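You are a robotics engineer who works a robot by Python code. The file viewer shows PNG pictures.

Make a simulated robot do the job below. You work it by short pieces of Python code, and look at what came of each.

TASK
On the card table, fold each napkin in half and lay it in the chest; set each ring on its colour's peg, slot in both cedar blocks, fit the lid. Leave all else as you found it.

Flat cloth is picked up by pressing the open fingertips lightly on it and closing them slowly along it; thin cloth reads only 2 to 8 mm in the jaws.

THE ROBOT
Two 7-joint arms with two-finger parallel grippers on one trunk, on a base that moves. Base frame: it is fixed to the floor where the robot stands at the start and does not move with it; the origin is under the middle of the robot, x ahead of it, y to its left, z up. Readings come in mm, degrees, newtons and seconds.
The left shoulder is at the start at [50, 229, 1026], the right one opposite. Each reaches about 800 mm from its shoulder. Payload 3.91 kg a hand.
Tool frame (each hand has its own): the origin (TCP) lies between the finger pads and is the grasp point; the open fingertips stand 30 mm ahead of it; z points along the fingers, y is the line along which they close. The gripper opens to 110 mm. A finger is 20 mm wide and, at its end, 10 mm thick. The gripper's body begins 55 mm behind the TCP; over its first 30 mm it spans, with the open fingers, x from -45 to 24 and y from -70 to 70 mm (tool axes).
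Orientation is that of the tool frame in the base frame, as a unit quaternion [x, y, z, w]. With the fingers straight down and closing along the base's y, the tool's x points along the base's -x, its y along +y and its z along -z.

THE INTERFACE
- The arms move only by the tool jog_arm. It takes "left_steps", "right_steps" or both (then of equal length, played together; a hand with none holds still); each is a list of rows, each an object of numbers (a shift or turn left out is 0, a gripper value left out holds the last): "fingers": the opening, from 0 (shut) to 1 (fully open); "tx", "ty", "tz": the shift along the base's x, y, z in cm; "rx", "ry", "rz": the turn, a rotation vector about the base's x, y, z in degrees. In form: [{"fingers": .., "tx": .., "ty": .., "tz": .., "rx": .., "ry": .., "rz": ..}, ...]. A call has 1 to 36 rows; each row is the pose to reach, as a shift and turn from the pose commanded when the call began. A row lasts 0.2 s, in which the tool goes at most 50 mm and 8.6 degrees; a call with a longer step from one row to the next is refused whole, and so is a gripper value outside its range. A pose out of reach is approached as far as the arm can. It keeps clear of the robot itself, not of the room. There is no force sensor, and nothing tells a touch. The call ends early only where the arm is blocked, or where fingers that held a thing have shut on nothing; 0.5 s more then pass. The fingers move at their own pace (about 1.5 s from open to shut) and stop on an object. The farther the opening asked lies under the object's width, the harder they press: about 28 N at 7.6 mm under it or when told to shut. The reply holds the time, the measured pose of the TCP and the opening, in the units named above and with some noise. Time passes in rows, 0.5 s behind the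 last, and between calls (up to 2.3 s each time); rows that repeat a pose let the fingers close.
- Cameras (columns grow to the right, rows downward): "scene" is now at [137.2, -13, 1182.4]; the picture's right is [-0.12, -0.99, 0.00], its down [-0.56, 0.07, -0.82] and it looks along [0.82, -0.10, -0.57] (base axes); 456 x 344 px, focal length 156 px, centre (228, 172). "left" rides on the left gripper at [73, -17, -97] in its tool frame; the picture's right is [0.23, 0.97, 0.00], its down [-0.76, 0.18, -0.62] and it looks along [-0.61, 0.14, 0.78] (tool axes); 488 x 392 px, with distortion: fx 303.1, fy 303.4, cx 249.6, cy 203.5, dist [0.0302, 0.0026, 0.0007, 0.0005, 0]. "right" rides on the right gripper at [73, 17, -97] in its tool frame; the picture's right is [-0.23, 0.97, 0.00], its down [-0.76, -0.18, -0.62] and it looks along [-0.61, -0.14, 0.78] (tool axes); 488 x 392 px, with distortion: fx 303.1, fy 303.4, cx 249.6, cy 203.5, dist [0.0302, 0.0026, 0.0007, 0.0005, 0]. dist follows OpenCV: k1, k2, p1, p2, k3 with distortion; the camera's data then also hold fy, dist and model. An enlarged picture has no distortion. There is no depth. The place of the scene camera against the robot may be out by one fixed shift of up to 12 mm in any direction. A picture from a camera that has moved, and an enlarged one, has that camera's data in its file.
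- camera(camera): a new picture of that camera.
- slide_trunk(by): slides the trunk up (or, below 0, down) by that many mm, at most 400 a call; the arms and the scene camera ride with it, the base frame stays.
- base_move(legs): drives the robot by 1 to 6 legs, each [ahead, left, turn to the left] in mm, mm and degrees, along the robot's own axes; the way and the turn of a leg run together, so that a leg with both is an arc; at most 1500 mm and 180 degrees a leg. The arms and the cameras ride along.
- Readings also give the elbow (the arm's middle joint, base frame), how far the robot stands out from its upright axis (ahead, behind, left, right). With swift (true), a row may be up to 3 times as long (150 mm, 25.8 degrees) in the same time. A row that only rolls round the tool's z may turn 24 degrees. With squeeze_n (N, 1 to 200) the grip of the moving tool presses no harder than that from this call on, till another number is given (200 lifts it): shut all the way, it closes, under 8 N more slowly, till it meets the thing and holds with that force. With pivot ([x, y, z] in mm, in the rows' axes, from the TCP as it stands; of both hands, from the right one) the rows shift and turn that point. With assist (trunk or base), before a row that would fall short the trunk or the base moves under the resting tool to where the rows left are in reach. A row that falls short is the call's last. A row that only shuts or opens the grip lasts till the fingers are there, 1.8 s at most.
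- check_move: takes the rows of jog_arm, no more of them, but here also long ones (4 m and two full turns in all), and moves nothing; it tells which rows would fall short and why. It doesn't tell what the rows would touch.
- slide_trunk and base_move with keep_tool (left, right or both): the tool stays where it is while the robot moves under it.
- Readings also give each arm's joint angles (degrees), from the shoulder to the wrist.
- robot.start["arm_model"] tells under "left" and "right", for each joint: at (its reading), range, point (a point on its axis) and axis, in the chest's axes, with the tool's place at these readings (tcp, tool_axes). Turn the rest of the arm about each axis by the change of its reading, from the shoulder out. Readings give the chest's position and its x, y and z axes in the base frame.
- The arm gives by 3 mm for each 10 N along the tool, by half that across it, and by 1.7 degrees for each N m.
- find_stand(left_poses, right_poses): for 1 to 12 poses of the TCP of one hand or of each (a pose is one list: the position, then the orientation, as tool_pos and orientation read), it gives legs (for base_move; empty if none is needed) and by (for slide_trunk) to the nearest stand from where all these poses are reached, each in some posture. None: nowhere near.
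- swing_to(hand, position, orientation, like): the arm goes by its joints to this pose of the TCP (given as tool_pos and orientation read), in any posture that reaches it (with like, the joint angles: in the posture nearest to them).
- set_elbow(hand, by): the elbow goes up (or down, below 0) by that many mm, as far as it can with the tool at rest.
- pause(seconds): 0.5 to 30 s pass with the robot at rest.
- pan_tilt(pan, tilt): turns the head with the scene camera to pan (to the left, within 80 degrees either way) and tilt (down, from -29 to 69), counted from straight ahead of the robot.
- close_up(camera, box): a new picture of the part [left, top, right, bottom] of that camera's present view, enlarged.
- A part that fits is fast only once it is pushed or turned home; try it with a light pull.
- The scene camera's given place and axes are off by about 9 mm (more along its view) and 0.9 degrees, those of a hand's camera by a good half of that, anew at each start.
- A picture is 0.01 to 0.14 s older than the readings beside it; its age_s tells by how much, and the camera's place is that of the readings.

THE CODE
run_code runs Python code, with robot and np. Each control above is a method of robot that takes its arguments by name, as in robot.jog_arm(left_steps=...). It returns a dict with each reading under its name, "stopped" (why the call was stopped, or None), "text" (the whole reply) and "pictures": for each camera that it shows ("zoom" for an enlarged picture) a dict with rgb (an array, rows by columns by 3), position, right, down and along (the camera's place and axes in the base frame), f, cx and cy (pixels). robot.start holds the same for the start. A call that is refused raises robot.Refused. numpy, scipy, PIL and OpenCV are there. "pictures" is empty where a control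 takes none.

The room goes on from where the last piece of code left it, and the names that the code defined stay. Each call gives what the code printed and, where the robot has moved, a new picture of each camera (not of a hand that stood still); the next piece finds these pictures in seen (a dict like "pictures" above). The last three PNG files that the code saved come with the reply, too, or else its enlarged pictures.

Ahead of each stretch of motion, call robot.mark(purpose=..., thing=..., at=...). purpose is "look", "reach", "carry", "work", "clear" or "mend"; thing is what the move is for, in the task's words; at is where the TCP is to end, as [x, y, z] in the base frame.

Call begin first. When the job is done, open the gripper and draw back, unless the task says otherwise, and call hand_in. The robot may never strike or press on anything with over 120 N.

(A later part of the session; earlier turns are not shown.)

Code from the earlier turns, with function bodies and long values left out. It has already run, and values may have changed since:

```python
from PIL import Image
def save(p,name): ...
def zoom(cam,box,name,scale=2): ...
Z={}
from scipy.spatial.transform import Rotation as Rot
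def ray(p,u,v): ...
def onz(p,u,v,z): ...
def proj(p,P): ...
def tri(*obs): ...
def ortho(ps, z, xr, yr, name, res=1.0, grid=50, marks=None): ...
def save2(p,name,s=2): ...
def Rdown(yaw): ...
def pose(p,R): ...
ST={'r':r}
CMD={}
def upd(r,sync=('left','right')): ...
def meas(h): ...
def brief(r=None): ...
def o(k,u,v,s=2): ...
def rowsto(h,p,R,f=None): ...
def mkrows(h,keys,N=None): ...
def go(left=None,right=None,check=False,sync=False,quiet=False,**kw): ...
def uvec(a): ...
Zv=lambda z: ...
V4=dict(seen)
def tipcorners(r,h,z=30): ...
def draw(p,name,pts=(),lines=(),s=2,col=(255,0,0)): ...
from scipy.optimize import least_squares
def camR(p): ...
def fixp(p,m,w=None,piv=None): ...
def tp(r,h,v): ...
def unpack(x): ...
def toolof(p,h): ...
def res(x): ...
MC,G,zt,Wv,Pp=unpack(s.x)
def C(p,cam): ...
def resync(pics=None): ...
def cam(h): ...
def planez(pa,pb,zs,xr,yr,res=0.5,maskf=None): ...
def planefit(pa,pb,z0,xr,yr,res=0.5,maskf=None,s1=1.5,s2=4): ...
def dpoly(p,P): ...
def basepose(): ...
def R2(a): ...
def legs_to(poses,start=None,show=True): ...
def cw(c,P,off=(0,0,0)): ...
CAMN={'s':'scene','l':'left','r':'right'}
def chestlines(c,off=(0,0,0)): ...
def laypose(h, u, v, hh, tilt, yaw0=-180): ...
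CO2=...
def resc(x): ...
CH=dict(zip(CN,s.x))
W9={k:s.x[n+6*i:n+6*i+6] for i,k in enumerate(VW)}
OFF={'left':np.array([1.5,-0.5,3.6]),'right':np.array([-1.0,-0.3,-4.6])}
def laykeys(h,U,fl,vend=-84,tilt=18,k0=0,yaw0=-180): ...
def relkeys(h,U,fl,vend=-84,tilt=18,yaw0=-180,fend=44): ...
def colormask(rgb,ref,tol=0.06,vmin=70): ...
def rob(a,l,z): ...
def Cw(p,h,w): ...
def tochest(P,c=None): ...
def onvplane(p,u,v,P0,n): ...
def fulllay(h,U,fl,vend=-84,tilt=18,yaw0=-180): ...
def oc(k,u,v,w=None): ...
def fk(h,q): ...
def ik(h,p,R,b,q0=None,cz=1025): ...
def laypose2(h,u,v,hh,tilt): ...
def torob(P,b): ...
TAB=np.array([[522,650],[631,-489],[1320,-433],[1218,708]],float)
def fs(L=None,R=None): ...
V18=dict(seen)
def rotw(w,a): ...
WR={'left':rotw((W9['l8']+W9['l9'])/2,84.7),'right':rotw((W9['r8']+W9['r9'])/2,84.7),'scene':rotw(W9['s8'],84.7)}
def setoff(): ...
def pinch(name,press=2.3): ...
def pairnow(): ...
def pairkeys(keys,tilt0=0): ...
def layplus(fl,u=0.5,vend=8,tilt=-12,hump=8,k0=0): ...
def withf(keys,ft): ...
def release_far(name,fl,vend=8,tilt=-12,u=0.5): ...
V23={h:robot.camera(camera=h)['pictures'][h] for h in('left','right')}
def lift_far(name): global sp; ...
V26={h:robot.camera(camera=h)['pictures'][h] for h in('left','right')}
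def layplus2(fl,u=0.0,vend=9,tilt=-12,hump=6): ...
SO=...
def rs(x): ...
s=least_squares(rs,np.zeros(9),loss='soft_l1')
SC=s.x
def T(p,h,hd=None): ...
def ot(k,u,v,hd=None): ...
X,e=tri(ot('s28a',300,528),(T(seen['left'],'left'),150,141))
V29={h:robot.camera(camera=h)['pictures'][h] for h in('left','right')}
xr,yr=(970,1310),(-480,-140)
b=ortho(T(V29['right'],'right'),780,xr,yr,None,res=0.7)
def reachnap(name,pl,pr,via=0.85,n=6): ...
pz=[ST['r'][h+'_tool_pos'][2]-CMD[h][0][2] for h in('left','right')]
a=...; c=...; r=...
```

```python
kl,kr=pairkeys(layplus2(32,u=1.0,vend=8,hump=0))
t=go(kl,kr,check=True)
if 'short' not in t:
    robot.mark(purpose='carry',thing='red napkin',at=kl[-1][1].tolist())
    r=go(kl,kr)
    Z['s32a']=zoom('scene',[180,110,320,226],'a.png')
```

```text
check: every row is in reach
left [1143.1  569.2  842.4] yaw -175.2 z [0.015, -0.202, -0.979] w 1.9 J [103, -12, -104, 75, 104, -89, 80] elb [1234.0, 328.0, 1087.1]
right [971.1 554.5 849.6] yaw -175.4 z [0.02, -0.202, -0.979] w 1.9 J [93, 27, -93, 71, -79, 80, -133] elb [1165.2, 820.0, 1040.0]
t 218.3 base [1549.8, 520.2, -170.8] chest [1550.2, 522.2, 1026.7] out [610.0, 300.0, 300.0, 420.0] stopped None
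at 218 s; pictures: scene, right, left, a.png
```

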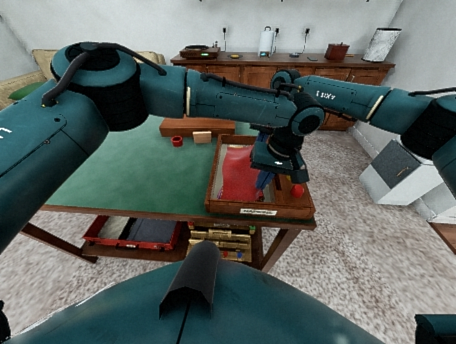

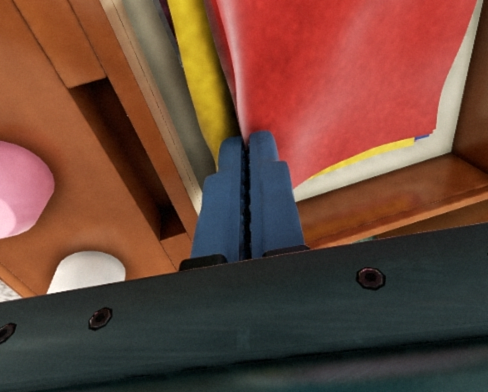

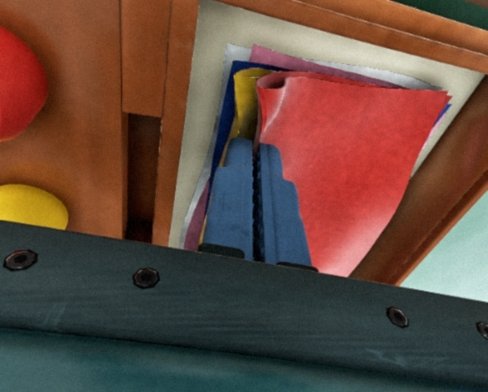

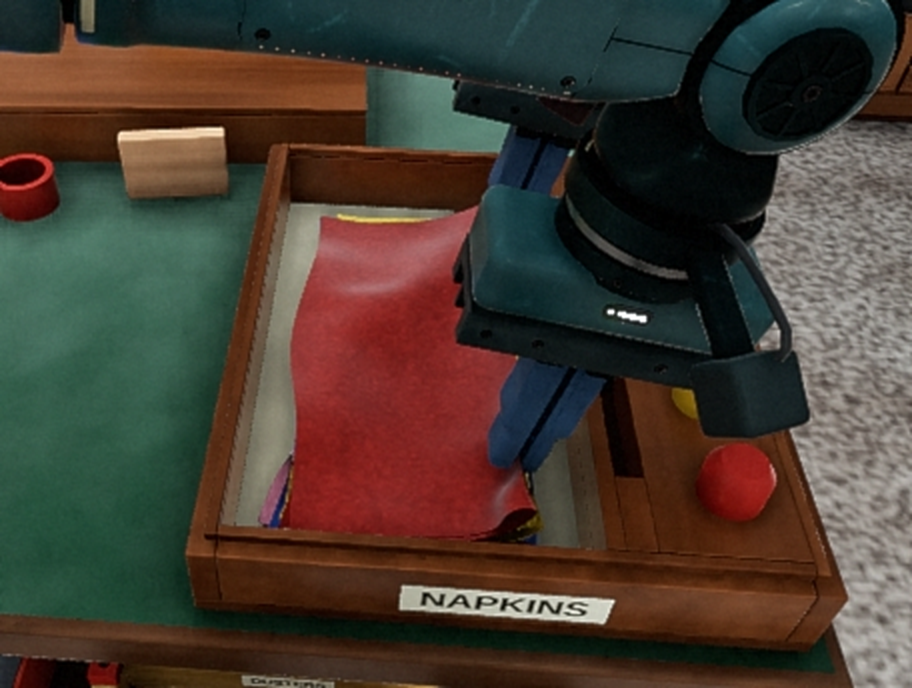

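```python
from scipy.ndimage import map_coordinates, gaussian_filter
def circ(c,r,n=72,R=None,a=None):
    a=np.linspace(0,2*np.pi,n,endpoint=False) if a is None else a
    P=np.stack([r*np.cos(a),r*np.sin(a),0*a],1)
    return (P if R is None else R.apply(P))+np.array(c)
def edgepts(p,P,Pn,span=5,minG=3):
    # P: model points, Pn: points displaced along the normal; returns best edge pixel near each
    uv=proj(p,P); n=proj(p,Pn)-uv; n/=np.linalg.norm(n,axis=1,keepdims=True)
    if '_sm' not in p: p['_sm']=gaussian_filter(p['rgb'].astype(np.float32),(0.7,0.7,0))
    s=np.arange(-span,span+0.01,0.25); Q=uv[:,None,:]+s[None,:,None]*n[:,None,:]
    I=np.stack([map_coordinates(p['_sm'][...,k],[Q[...,1],Q[...,0]],order=1,mode='nearest') for k in range(3)],-1)
    g=np.linalg.norm(np.gradient(I,0.25,axis=1),axis=2); g[:,:2]=0; g[:,-2:]=0; i=g.argmax(1); gm=g.max(1)
    w=np.clip(g-0.7*gm[:,None],0,None)*(abs(s[None]-s[i][:,None])<1.6); off=(w*s).sum(1)/(w.sum(1)+1e-9)
    h_,w_=p['rgb'].shape[:2]; ok=(gm>minG)&(uv[:,0]>span)&(uv[:,0]<w_-span)&(uv[:,1]>span)&(uv[:,1]<h_-span)&(abs(off)<span-0.8)
    return uv+off[:,None]*n,n,ok
def fitcurves(pics,model,x0,spans=(9,5,3,2.5),prior=None,minG=3):
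    """model(x,p)-> (P,Pn)"""
    x=np.array(x0,float)
    for sp_ in spans:
        E=[edgepts(p,*model(x,p),span=sp_,minG=minG) for p in pics]
        def f(x):
            e=[((proj(p,model(x,p)[0])-uv)*n).sum(1)[ok] for p,(uv,n,ok) in zip(pics,E)]
            return np.concatenate(e+([prior(x)] if prior else []))
        s=least_squares(f,x,loss='cauchy',f_scale=0.6 if sp_<6 else 1.5); x=s.x
    return x,float(np.median(abs(s.fun))),[int(e[2].sum()) for e in E]
def halfarc(p,c,near=True,n=30,half=75):
    d=p['position']-np.array(c); a=np.arctan2(d[1],d[0])+(0 if near else np.pi); return a+np.radians(np.linspace(-half,half,n))
def ringmodel_free(zt):
    def m(x,p):
        c=np.array([x[0],x[1],zt+x[2]]); b=np.array([x[0],x[1],zt]); a=halfarc(p,c,half=60)
        return np.vstack([circ(c,x[3]),circ(c,x[4]),circ(b,x[3],a=a)]),np.vstack([circ(c,x[3]+1),circ(c,x[4]+1),circ(b,x[3]+1,a=a)])
    return m
for k,uv in(('r3a',(247,393)),('r3a',(701,272)),('r4c',(174,264)),('r4c',(500,662))):
    p=C(Z[k],'right'); c=onz(p,uv[0]/2,uv[1]/2,783.2+27)
    x,e,n=fitcurves([p],ringmodel_free(783.2),[c[0],c[1],27,22,17]); print(k,np.round(x,2).tolist(),round(e,2),n)
    if k=='r4c' and uv[0]<200: draw(p,'a.png',pts=ringmodel_free(783.2)(x,p)[0][::3],col=(255,0,255))
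# pegs
p=Cw(Z['r9a'],'right',W9['r9'])
def pegmodel(x,p):
    top=np.array([x[0],x[1],x[2]]); b=np.array([x[0],x[1],780+CH['hsh']]); a=halfarc(p,b,half=70)
    return np.vstack([circ(top,x[3]),circ(b,x[4],a=a)]),np.vstack([circ(top,x[3]+1),circ(b,x[4]+1,a=a)])
for k in(-1,-2):
    c=cw(CH,[k*CH['dp'],CH['vp'],CH['hp']])[0]; x,e,n=fitcurves([p],pegmodel,np.r_[c,9.5,14.5],spans=(5,3,2.5),minG=1.5); print(tochest(x[:3]),x[3:],e,n)
draw(p,'b.png',pts=pegmodel(x,p)[0][::3],col=(255,0,255))
for P_,h,hd,uv in((V23['right'],'right',-170.7,(431,188)),(V18['left'],'left',-171.1,(442,69)),(V26['left'],'left',-171,(342,263))):
    print(onz(T(P_,h,hd),*uv,779.3+27))
```

```text
r3a [673.75, -228.89, 25.07, 21.12, 16.32] 0.08 [174]
r3a [665.9, -144.22, 25.34, 21.07, 16.27] 0.09 [173]
r4c [666.24, -141.87, 25.87, 20.98, 16.28] 0.12 [174]
r4c [673.87, -226.41, 25.82, 20.97, 16.26] 0.09 [173]
[-55.7  96.8  74.3] [10.  14.3] 0.08569989716239118 [92]
[-111.2   96.9   74.6] [10.  14.4] 0.1471026598988892 [97]
[942.7 226.2 806.3]
[939.4 231.3 806.3]
[934.3 227.  806.3]
at 218 s; pictures: a.png, b.png
```

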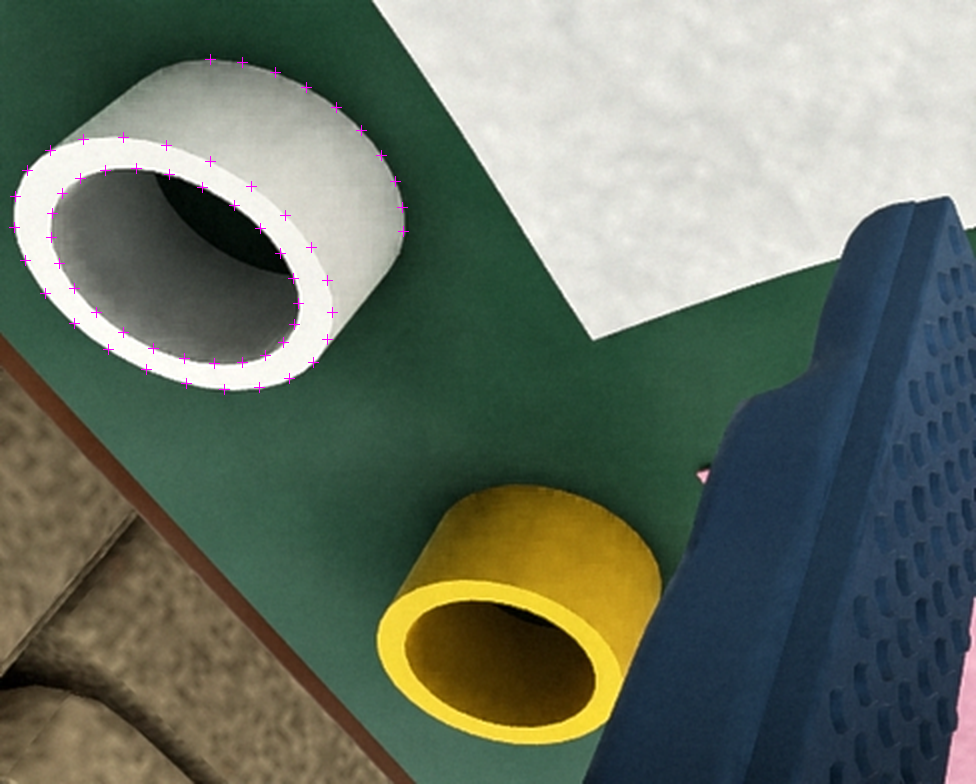

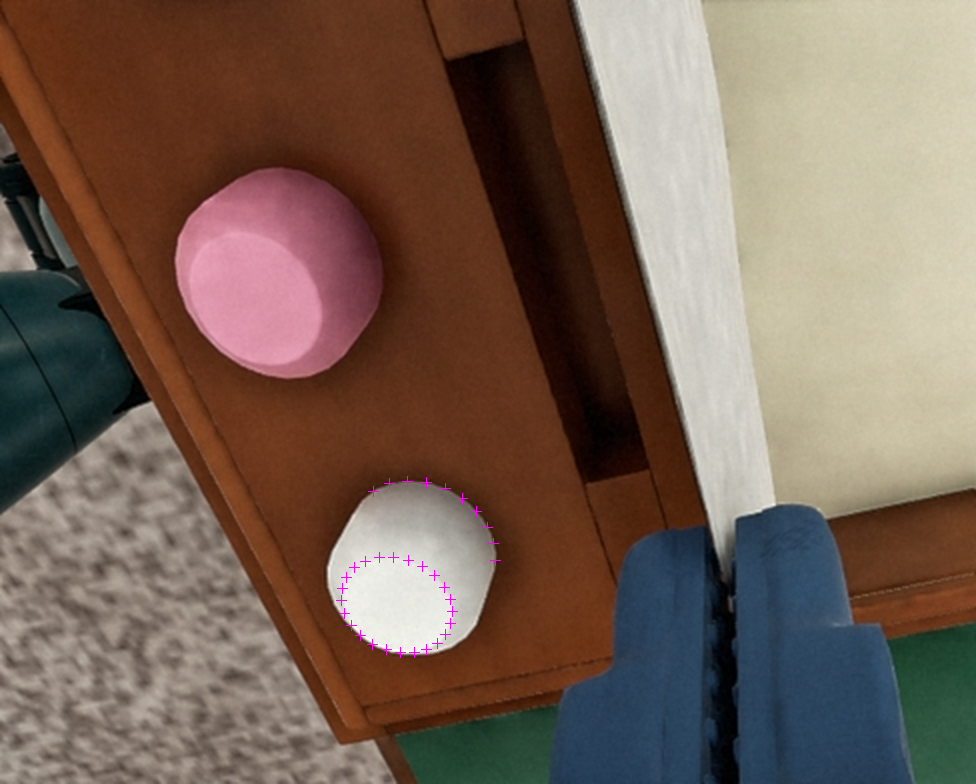

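```python
ZTB=779.3
def Rt(yaw,pitch): return Rdown(yaw)*Rot.from_euler('y',pitch,degrees=True)
def at(h,P,R,tz=30): return np.array(P,float)-OFF[h]-R.apply([0,0,tz])
Rr=Rt(184.7,-15); print(Rr.apply([0,0,1]))
hd=basepose()[2]
ring=np.array([941,229,ZTB+16]); gl=at('left',ring,Rr,19)
kl=[(1,None,None,13),(4,*laypose('left',86.5,15,70,-10.8),13),(7,*laypose('left',82,5,120,-4),17),(11,at('left',cw(CH,[40,-110,140])[0],Rt(184.7,-5)),Rt(184.7,-5),45),(18,gl-Rr.apply([0,0,85])+[5,20,0],Rr,62),(21,gl-Rr.apply([0,0,50]),Rr,62)]
kr=[(1,None,None,13),(4,*laypose('right',-84.5,15,70,-10.8),13),(7,*laypose('right',-84,12,120,-4),17),(10,*laypose('right',-70,20,160,0,-190),40),(21,rob(400,-130,970),Rdown(hd-90),62)]
t=go(kl,kr,check=True)
if 'short' not in t:
    robot.mark(purpose='clear',thing='red napkin',at=kr[-1][1].tolist())
    robot.mark(purpose='reach',thing='red ring',at=gl.tolist())
    r=go(kl,kr)
    Z['s33a']=zoom('scene',[180,110,320,226],'a.png')
```

```text
[-0.3 -0.  -1. ]
check: every row is in reach
Traceback (most recent call last):
  File "code73", line 14, in <module>
    r=go(kl,kr)
  File "code13", line 35, in go
    r=robot.jog_arm(**args,**kw)
Refused: row 15 steps farther than a row can; nothing moved
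at 218 s; pictures: scene
```

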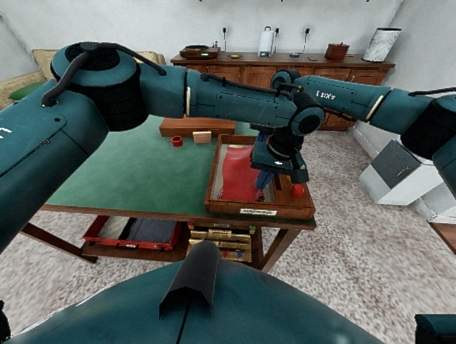

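```python
def maxstep(rows):
    A=np.array([[0]*6]+[[r[k] for k in('tx','ty','tz','rx','ry','rz')] for r in rows],float)
    Rr_=Rot.from_rotvec(A[:,3:],degrees=True)
    return max(np.linalg.norm(np.diff(A[:,:3],axis=0),axis=1).max()/4.8,np.degrees((Rr_[1:]*Rr_[:-1].inv()).magnitude()).max()/8.4)
def fit(left=None,right=None):
    s=1.0
    while True:
        ks=[None if k is None else [(max(1,int(round(i*s))),p,R,f) for i,p,R,f in k] for k in(left,right)]
        if max(maxstep(mkrows(h,k)[0]) for h,k in zip(('left','right'),ks) if k)<=1: return ks
        s*=1.04
def move(purpose,thing,left=None,right=None,atp=None,**kw):
    left,right=fit(left,right)
    t=go(left,right,check=True)
    if 'short' in t: raise RuntimeError(t)
    if atp is None:
        k=left or right; atp=[x[1] for x in k if x[1] is not None]; atp=atp[-1] if atp else CMD['left' if left else 'right'][0]
    robot.mark(purpose=purpose,thing=thing,at=[float(x) for x in atp])
    return go(left,right,**kw)
r=move('reach','red ring',kl,kr,atp=gl)
Z['s33a']=zoom('scene',[180,110,320,226],'a.png')
```

```text
check: every row is in reach
left [958.8 230.9 858.6] yaw -175.6 z [-0.257, -0.02, -0.966] w 61.6 J [98, 29, -102, 67, 92, -73, 34] elb [1282.2, 113.0, 1062.9]
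right [1134.4  589.5  969.5] yaw 99.0 z [-0.002, 0.001, -1.0] w 61.6 J [118, 38, -98, 109, -67, 92, -21] elb [1213.0, 878.9, 1141.8]
t 223.4 base [1549.8, 520.2, -170.8] chest [1550.3, 522.2, 1026.5] out [660.0, 300.0, 430.0, 470.0] stopped None
at 223 s; pictures: scene, right, left, a.png
```

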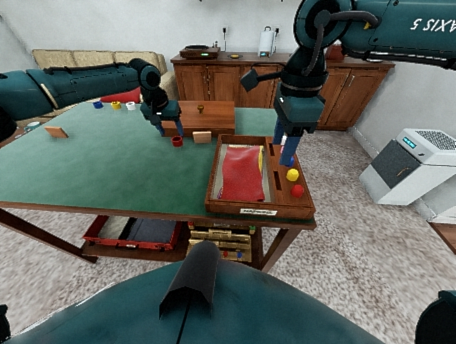

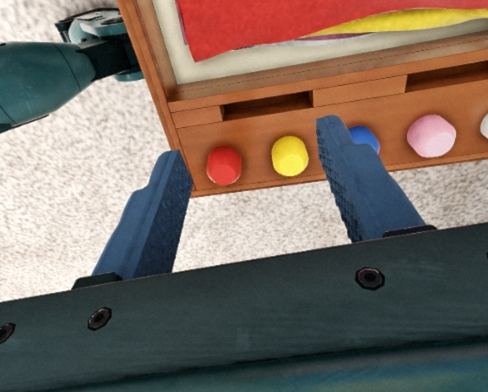

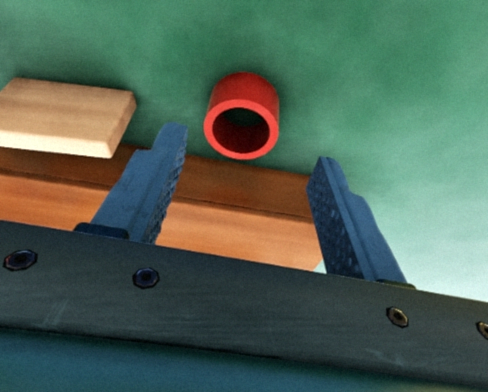

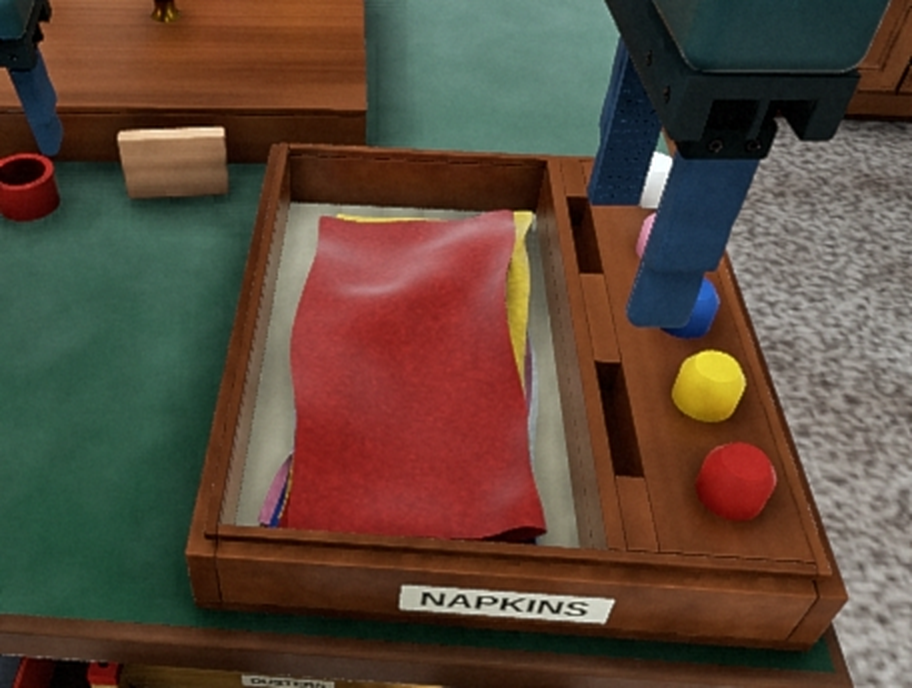

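```python
RO,RI,RH=21.0,16.25,25.6
def zoomat(h,P,size=70,name='x.png',fixf=None):
    fixf=fixf or (lambda p:C(p,h))
    p=fixf(robot.camera(camera=h)['pictures'][h]); uv=proj(p,P)[0]; d=np.linalg.norm(np.array(P)-p['position']); w=max(90,size*p['f']/d); H,W=p['rgb'].shape[:2]
    w=min(w,W); hh=w*H/W; x0=np.clip(uv[0]-w/2,0,W-w); y0=np.clip(uv[1]-hh/2,0,H-hh)
    return fixf(zoom(h,[int(x0),int(y0),int(x0+w),int(y0+hh)],name))
def ringmodel(x,p):
    c=np.array(x[:3]); b=c-Zv(RH); a=halfarc(p,c,half=60)
    return np.vstack([circ(c,RO),circ(c,RI),circ(b,RO,a=a)]),np.vstack([circ(c,RO+1),circ(c,RI+1),circ(b,RO+1,a=a)])
def findring(h,guess,name):
    p=zoomat(h,guess,80)
    x,e,n=fitcurves([p],ringmodel,guess,spans=(20,12,6,3,2.5)); draw(p,name,pts=ringmodel(x,p)[0][::3],col=(0,255,255)); print(h,'ring top',x,'err',round(e,2),n); return x
resync()
g=onz(C(seen['left'],'left'),241,129,ZTB+RH-3.5)
x=findring('left',g,'a.png'); print(x+OFF['left'])
```

```text
left ring top [942.6 236.4 800.7] err 0.29 [168]
[942.  234.8 804.3]
at 223 s; pictures: x.png, a.png
```

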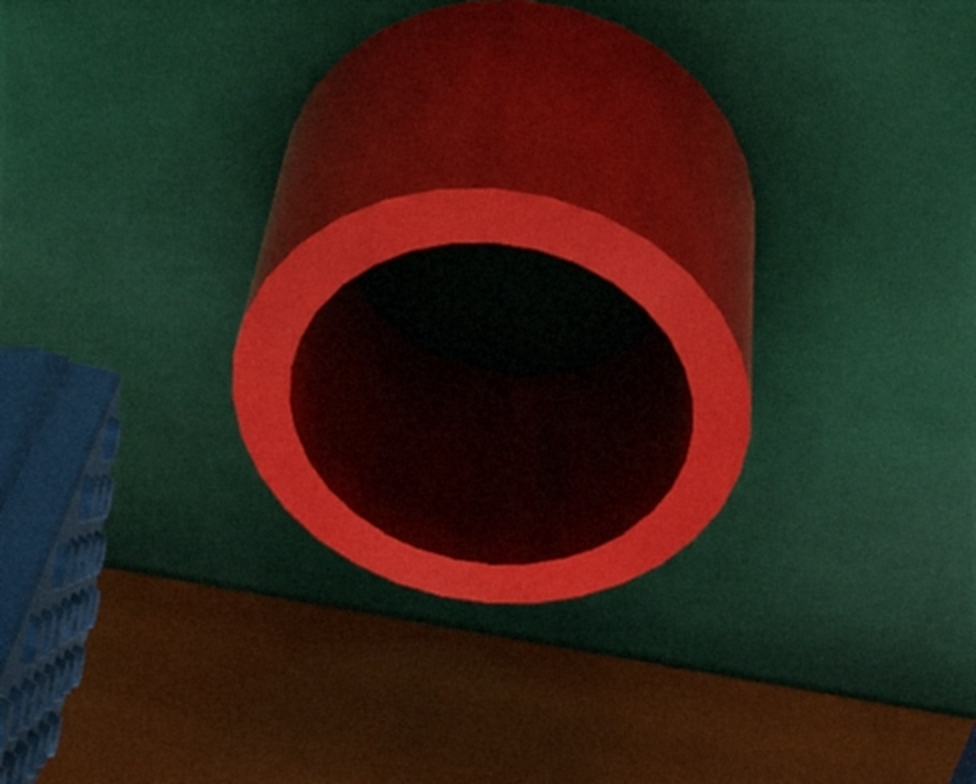

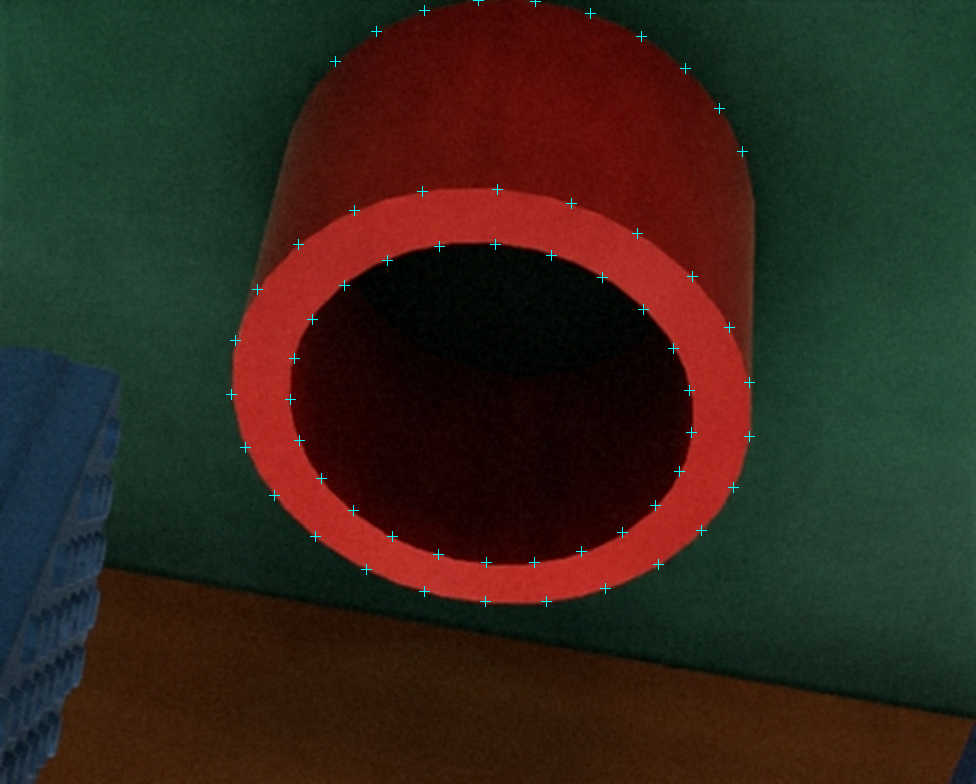

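```python
gl=x-Zv(9.6)-Rr.apply([0,0,19])
r=move('reach','red ring',left=[(2,gl-Rr.apply([0,0,26]),Rr,None),(5,gl,Rr,None),(6,None,None,34)])
print(r['left_grip_width'])
if 37<r['left_grip_width']<44:
    r=move('carry','red ring',left=[(3,gl+[4,0,50],Rr,None),(6,gl+[35,15,115],Rt(175,-15),None),(18,rob(400,130,965),Rt(hd-90,-15),None)])
```

```text
check: every row is in reach
left [946.7 235.8 809.9] yaw -175.1 z [-0.267, -0.021, -0.964] w 40.9 J [93, 26, -103, 62, 89, -68, 34] elb [1272.0, 125.9, 1036.2]
right [1134.1  589.6  969.6] yaw 99.1 z [-0.0, 0.003, -1.0] w 61.6 J [118, 38, -98, 109, -67, 92, -21] elb [1212.0, 879.0, 1142.0]
t 225.9 base [1549.8, 520.2, -170.8] chest [1550.2, 522.2, 1026.5] out [670.0, 300.0, 420.0, 470.0] stopped None
40.9
check: every row is in reach
left [1173.8  330.6  965.5] yaw 99.1 z [-0.042, 0.257, -0.966] w 40.9 J [106, 47, -86, 112, 112, -86, -23] elb [1356.0, 44.0, 1090.0]
right [1134.2  589.4  970.3] yaw 99.1 z [-0.0, 0.003, -1.0] w 61.6 J [118, 38, -98, 109, -67, 92, -21] elb [1212.9, 879.0, 1141.8]
t 230.0 base [1549.8, 520.2, -170.8] chest [1550.0, 522.0, 1025.1] out [460.0, 300.0, 500.0, 470.0] stopped None
at 230 s; pictures: scene, left
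```

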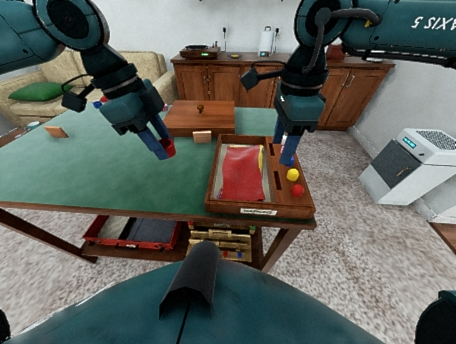

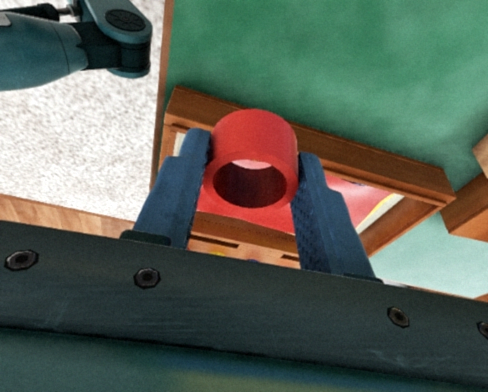

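```python
legs=legs_to([(1480,990,-130),(1000,1012,-85.3)])
robot.mark(purpose='carry',thing='red ring',at=[1162,654,866])
r=upd(robot.base_move(legs=legs)); brief(); setoff(); print(round(dpoly(basepose()[:2],TAB)))
```

```text
legs [[-172.8, -451.6, 41.1], [127.8, -476.1, 44.7]] clear(table,coffee) [(314, 1337), (321, 1566)]
left [1158.4  629.9  965.6] yaw -176.0 z [-0.259, -0.019, -0.966] w 40.9 J [106, 47, -86, 112, 112, -86, -23] elb [1461.1, 785.9, 1090.0]
right [897.  613.2 970.1] yaw -176.1 z [0.0, 0.0, -1.0] w 61.6 J [118, 38, -98, 109, -67, 92, -21] elb [617.0, 717.9, 1142.0]
t 238.7 base [1002.3, 1023.8, -86.3] chest [1001.7, 1022.0, 1025.2] out [460.0, 300.0, 500.0, 470.0] stopped None
331
at 239 s; pictures: scene, right, left
```

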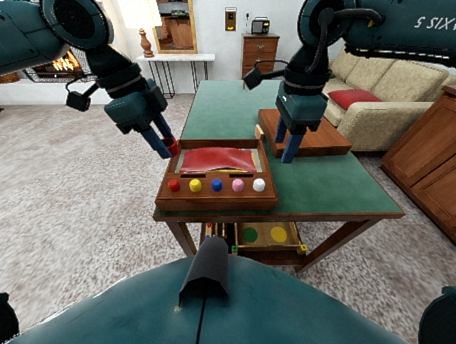

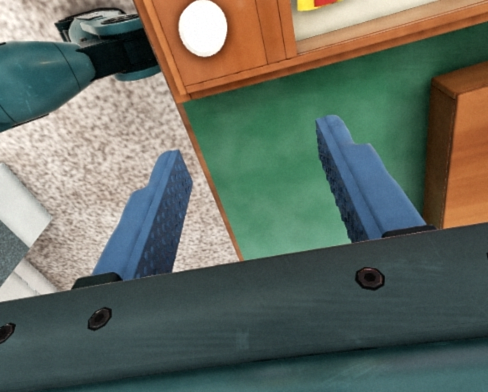

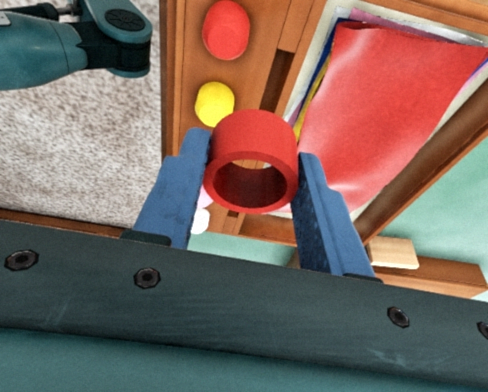

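```python
PH=22.3
def pegmodel(x,p):
    top=np.array(x[:3]); b=top-Zv(PH); a=halfarc(p,b,half=70)
    return np.vstack([circ(top,10.0),circ(b,14.4,a=a)]),np.vstack([circ(top,11),circ(b,15.4,a=a)])
PEG={'white':-2,'pink':-1,'blue':0,'yellow':1,'red':2}
def pegtrue(col): return cw(CH,[PEG[col]*CH['dp'],97.2,74.4])[0]
def findpeg(h,col,name):
    g=pegtrue(col); p=zoomat(h,g-Zv(8),65,fixf=lambda p:T(p,h))
    x,e,n=fitcurves([p],pegmodel,g,spans=(14,8,4,2.5),minG=1.0,prior=lambda x:[(x[2]-g[2])/1.5]); draw(p,name,pts=pegmodel(x,p)[0][::3],col=(0,255,255))
    print(h,col,'peg top',x,'vs model',x-g,'err',round(e,2),n); return x
def truetool(h,p=None):
    p=p or robot.camera(camera=h)['pictures'][h]; t,R=toolof(p,h); w=rotw(WR[h],basepose()[2])
    return t+w[:3],Rot.from_rotvec(w[3:],degrees=True)*R
def heldring(h,name,c0,R0):
    """ring in the tool frame: centre of its top, and its orientation"""
    t,R=truetool(h); c=t+R.apply(c0); Rg=R*R0
    p=zoomat(h,c-Zv(10),75,fixf=lambda p:T(p,h))
    def m(x,p):
        Rx=Rot.from_rotvec([x[3],x[4],0],degrees=True); c=np.array(x[:3]); b=c-Rx.apply([0,0,RH]); a=halfarc(p,c,half=50)
        return np.vstack([circ(c,RO,R=Rx),circ(c,RI,R=Rx),circ(b,RO,a=a,R=Rx)]),np.vstack([circ(c,RO+1,R=Rx),circ(c,RI+1,R=Rx),circ(b,RO+1,a=a,R=Rx)])
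    x,e,n=fitcurves([p],m,np.r_[c,0,0],spans=(14,8,4,2.5),minG=1.5); draw(p,name,pts=m(x,p)[0][::3],col=(0,255,255))
    ct=R.inv().apply(x[:3]-t); print(h,'held ring top',x[:3],'tilt',x[3:],'in tool',ct,'err',round(e,2),n); return x,ct
resync()
xr_,ct=heldring('left','a.png',np.array([0,0,19])+Rr.inv().apply([0,0,9.6]),Rr.inv())
pg=findpeg('left','red','b.png')
Image.open('a.png').save('a.png')
```

```text
left held ring top [1157.2  630.4  960. ] tilt [-0.9 -0.9] in tool [-1.5 -0.1  9.3] err 0.5 [169]
left red peg top [1161.7  654.   855.6] vs model [-0.1  0.5  1.2] err 0.74 [91]
at 239 s; pictures: x.png, b.png, a.png
```

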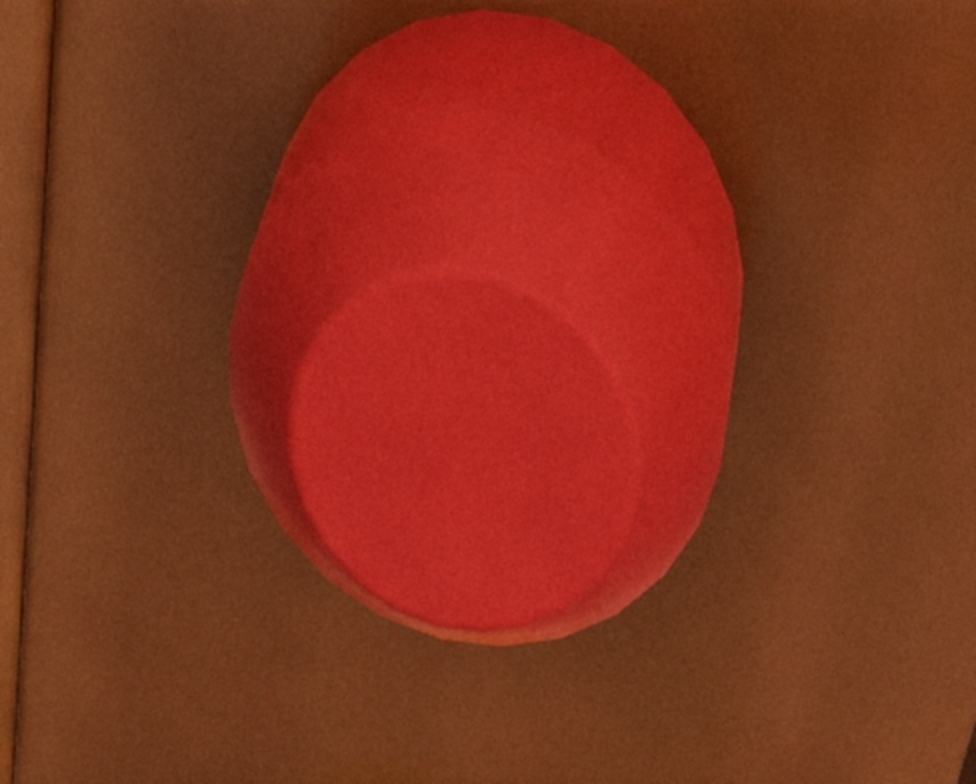

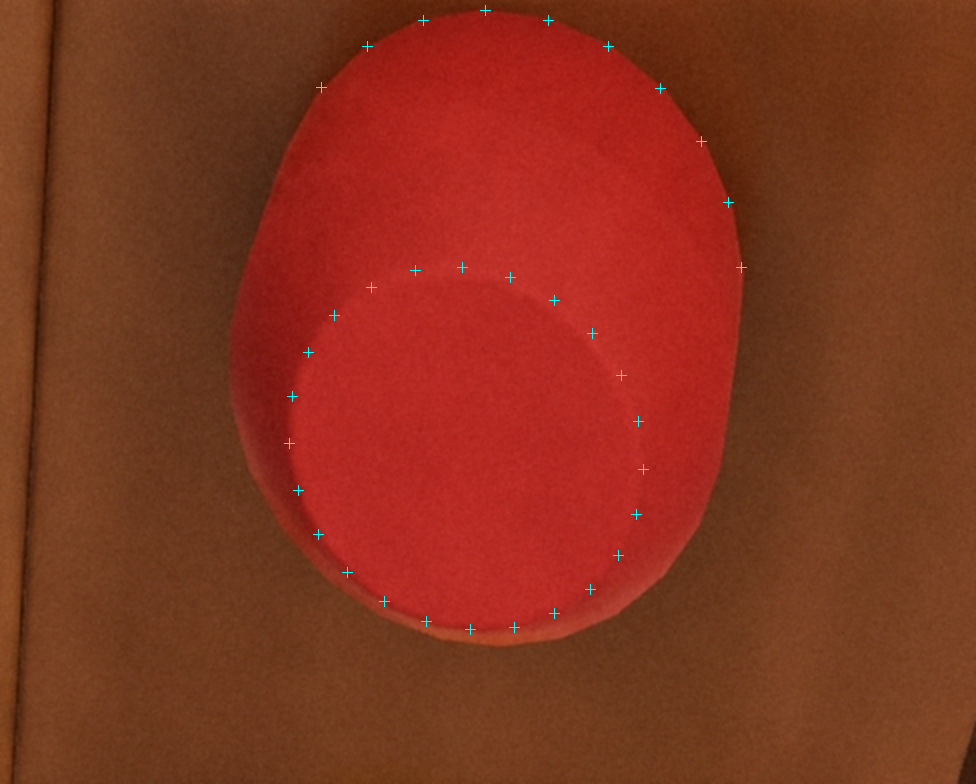

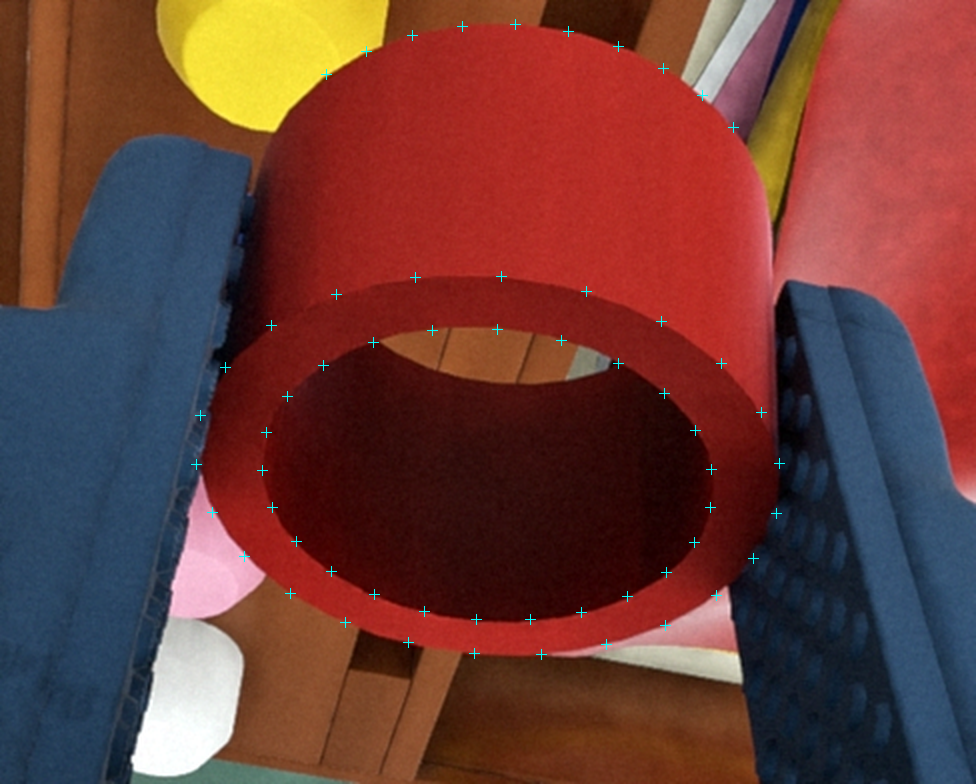

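```python
def ringkeys(h,xr_,pg,press=1.0,n0=5):
    p0,R0=CMD[h]; Rx=Rot.from_rotvec([xr_[3],xr_[4],0],degrees=True); bot=xr_[:3]-Rx.apply([0,0,RH])
    t,_=truetool(h); dR=Rx.inv(); R=dR*R0; rel=dR.apply(bot-t)
    base=np.r_[pg[:2],780+CH['hsh']]; q=p0+(base-rel-t)
    return [(n0,q+Zv(42),R,None),(n0+2,q+Zv(22),R,None),(n0+6,q-Zv(press),R,None)],q
kl,q=ringkeys('left',xr_,pg,n0=4)
r=move('carry','red ring',left=kl)
print('pose - seat',toolof(robot.camera(camera='left')['pictures']['left'],'left')[0]-q)
Z['s34a']=zoom('scene',[140,150,240,225],'a.png')
```

```text
check: every row is in reach
left [1163.6  654.   864.4] yaw -175.9 z [-0.273, -0.008, -0.962] w 40.9 J [96, 52, -93, 121, 101, -75, -22] elb [1480.1, 797.9, 1046.9]
right [897.5 613.7 970.5] yaw -176.1 z [-0.002, -0.0, -1.0] w 61.6 J [118, 38, -98, 109, -67, 92, -21] elb [617.0, 717.9, 1142.0]
t 240.9 base [1002.5, 1023.8, -86.3] chest [1002.3, 1022.5, 1025.7] out [460.0, 300.0, 520.0, 470.0] stopped None
pose - seat [0.3 0.3 0.9]
at 241 s; pictures: scene, left, a.png
```

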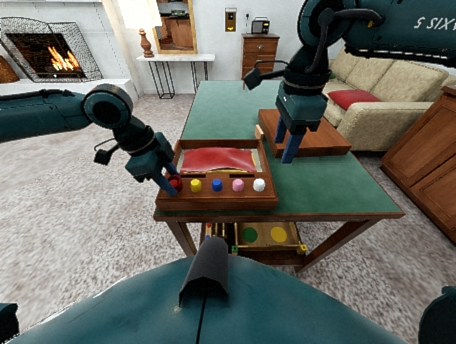

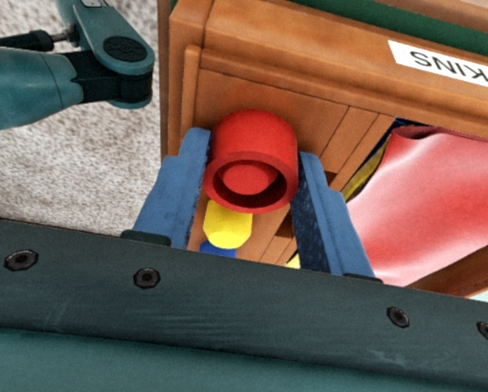

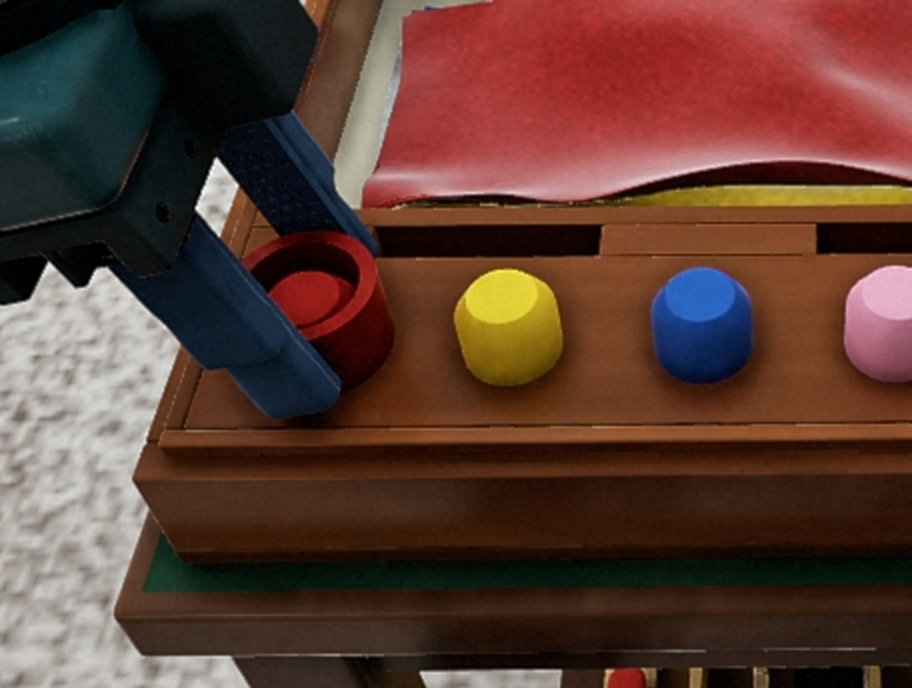

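```python
hd=basepose()[2]; p0,R0=CMD['left']
r=move('clear','red ring',left=[(1,None,None,58),(4,p0+[8,0,40],R0,62),(10,rob(390,94,946),Rdown(hd-90),62)],right=[(3,None,None,None),(10,rob(390,-94,954),Rdown(hd-90),62)])
Z['s35a']=zoom('scene',[160,125,290,223],'a.png')
Z['l35a']=zoom('left',[160,0,488,263],'b.png')
Z['r35a']=zoom('right',[160,0,488,263],'c.png')
```

```text
check: every row is in reach
left [1121.   638.5  947.1] yaw -176.1 z [-0.006, 0.004, -1.0] w 61.9 J [109, 33, -91, 110, 108, -93, -13] elb [1402.9, 741.9, 1114.0]
right [932.3 627.5 954.1] yaw -176.1 z [-0.002, -0.0, -1.0] w 61.6 J [116, 33, -98, 110, -67, 89, -15] elb [642.0, 703.3, 1142.0]
t 243.7 base [1002.5, 1023.8, -86.3] chest [1002.2, 1022.1, 1025.5] out [450.0, 300.0, 440.0, 440.0] stopped None
at 244 s; pictures: scene, right, left, a.png, b.png, c.png
```

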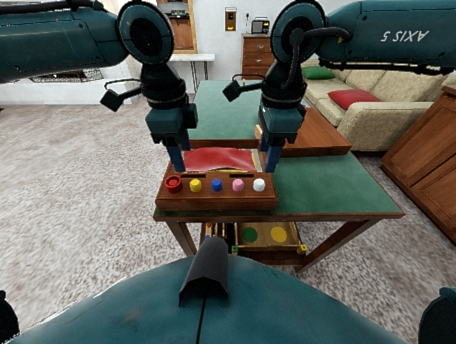

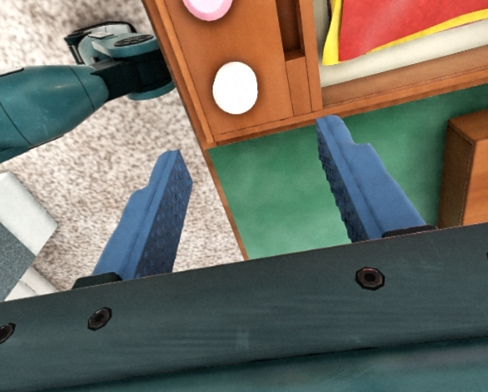

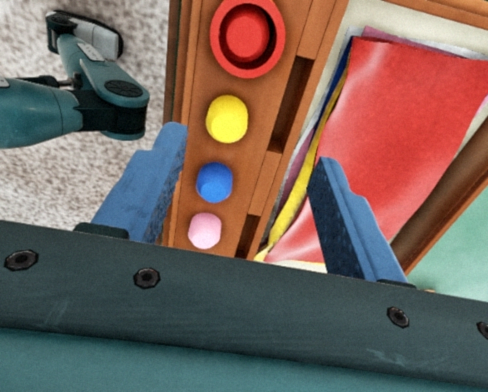

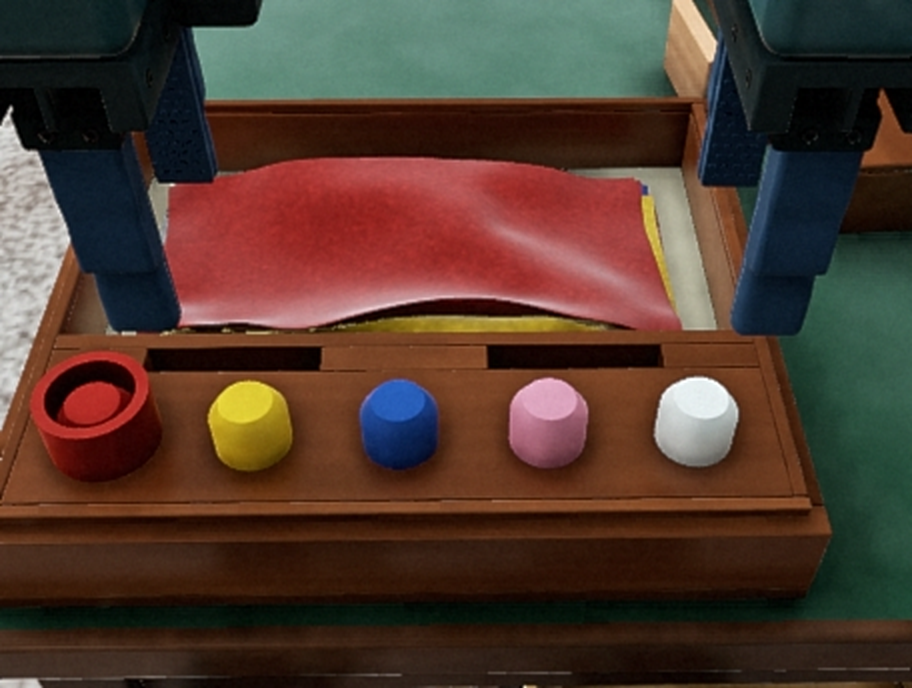

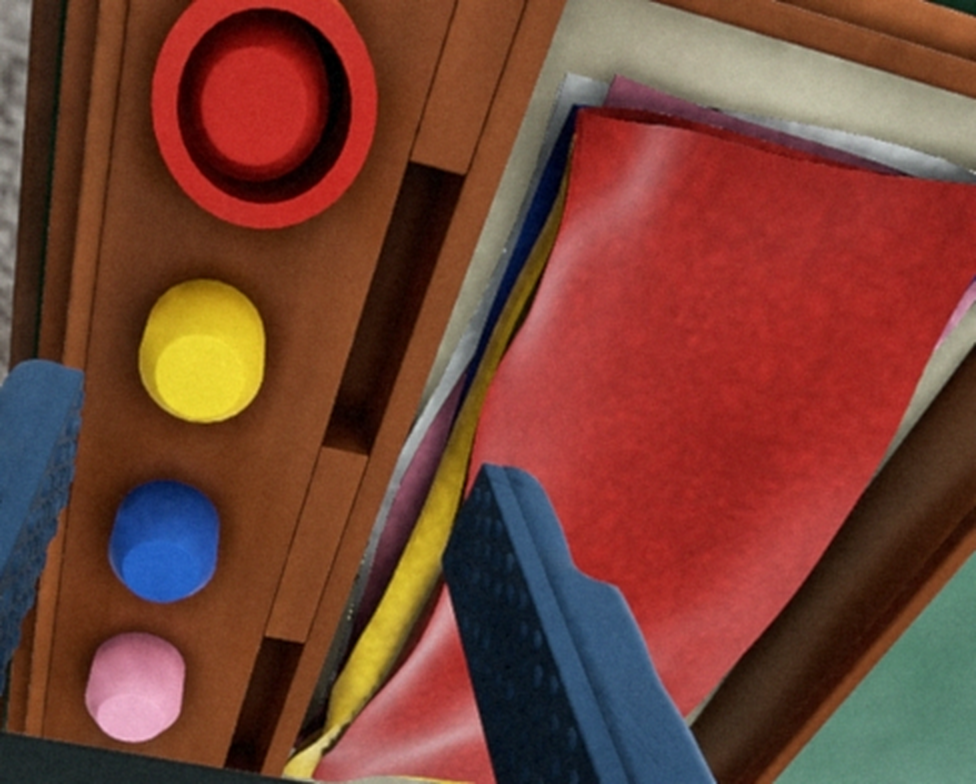

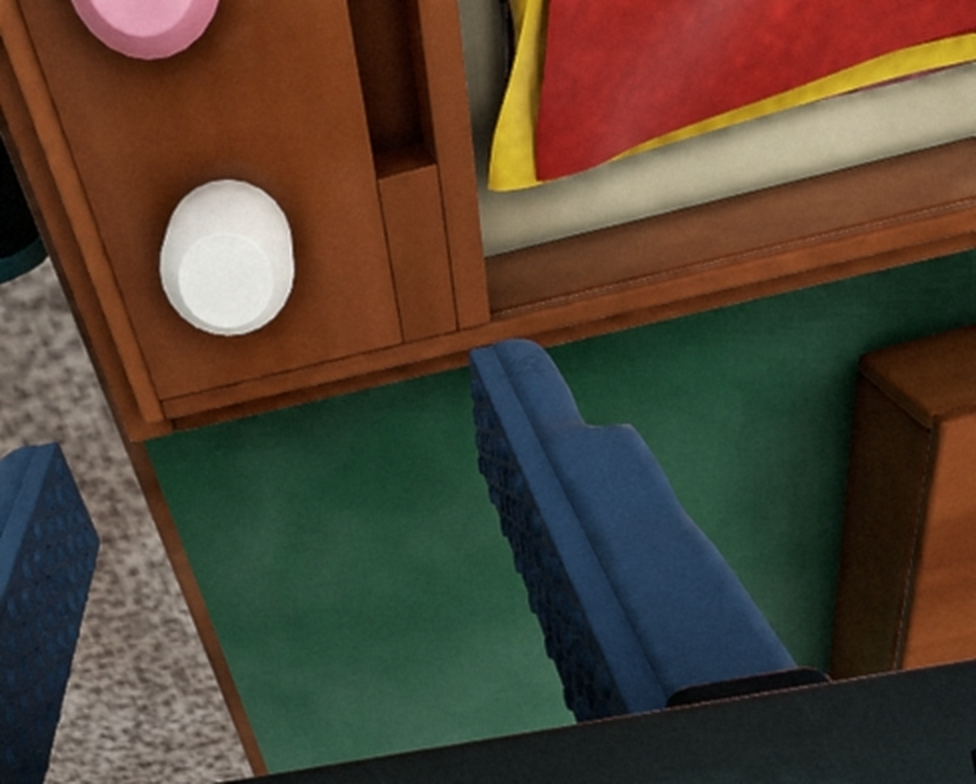

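```python
S=T(Z['s35a'],'scene')
pts=[onz(S,u/2,v/2,780+hh) for u,v in[(465,298),(380,157)] for hh in(30,40,50,60)]
print(np.array([tochest(P) for P in pts]))
draw(T(Z['s33a'],'scene'),'a.png',pts=pts,col=(0,255,255)); draw(T(Z['l35a'],'left'),'b.png',pts=pts,col=(0,255,255))
```

```text
[[ -25.4   -1.7   30. ]
 [ -25.4    8.5   40. ]
 [ -25.4   18.6   50. ]
 [ -25.4   28.7   60. ]
 [  18.6 -107.3   30. ]
 [  17.3  -94.1   40. ]
 [  16.1  -81.    50. ]
 [  14.8  -67.9   60. ]]
at 244 s; pictures: a.png, b.png
```

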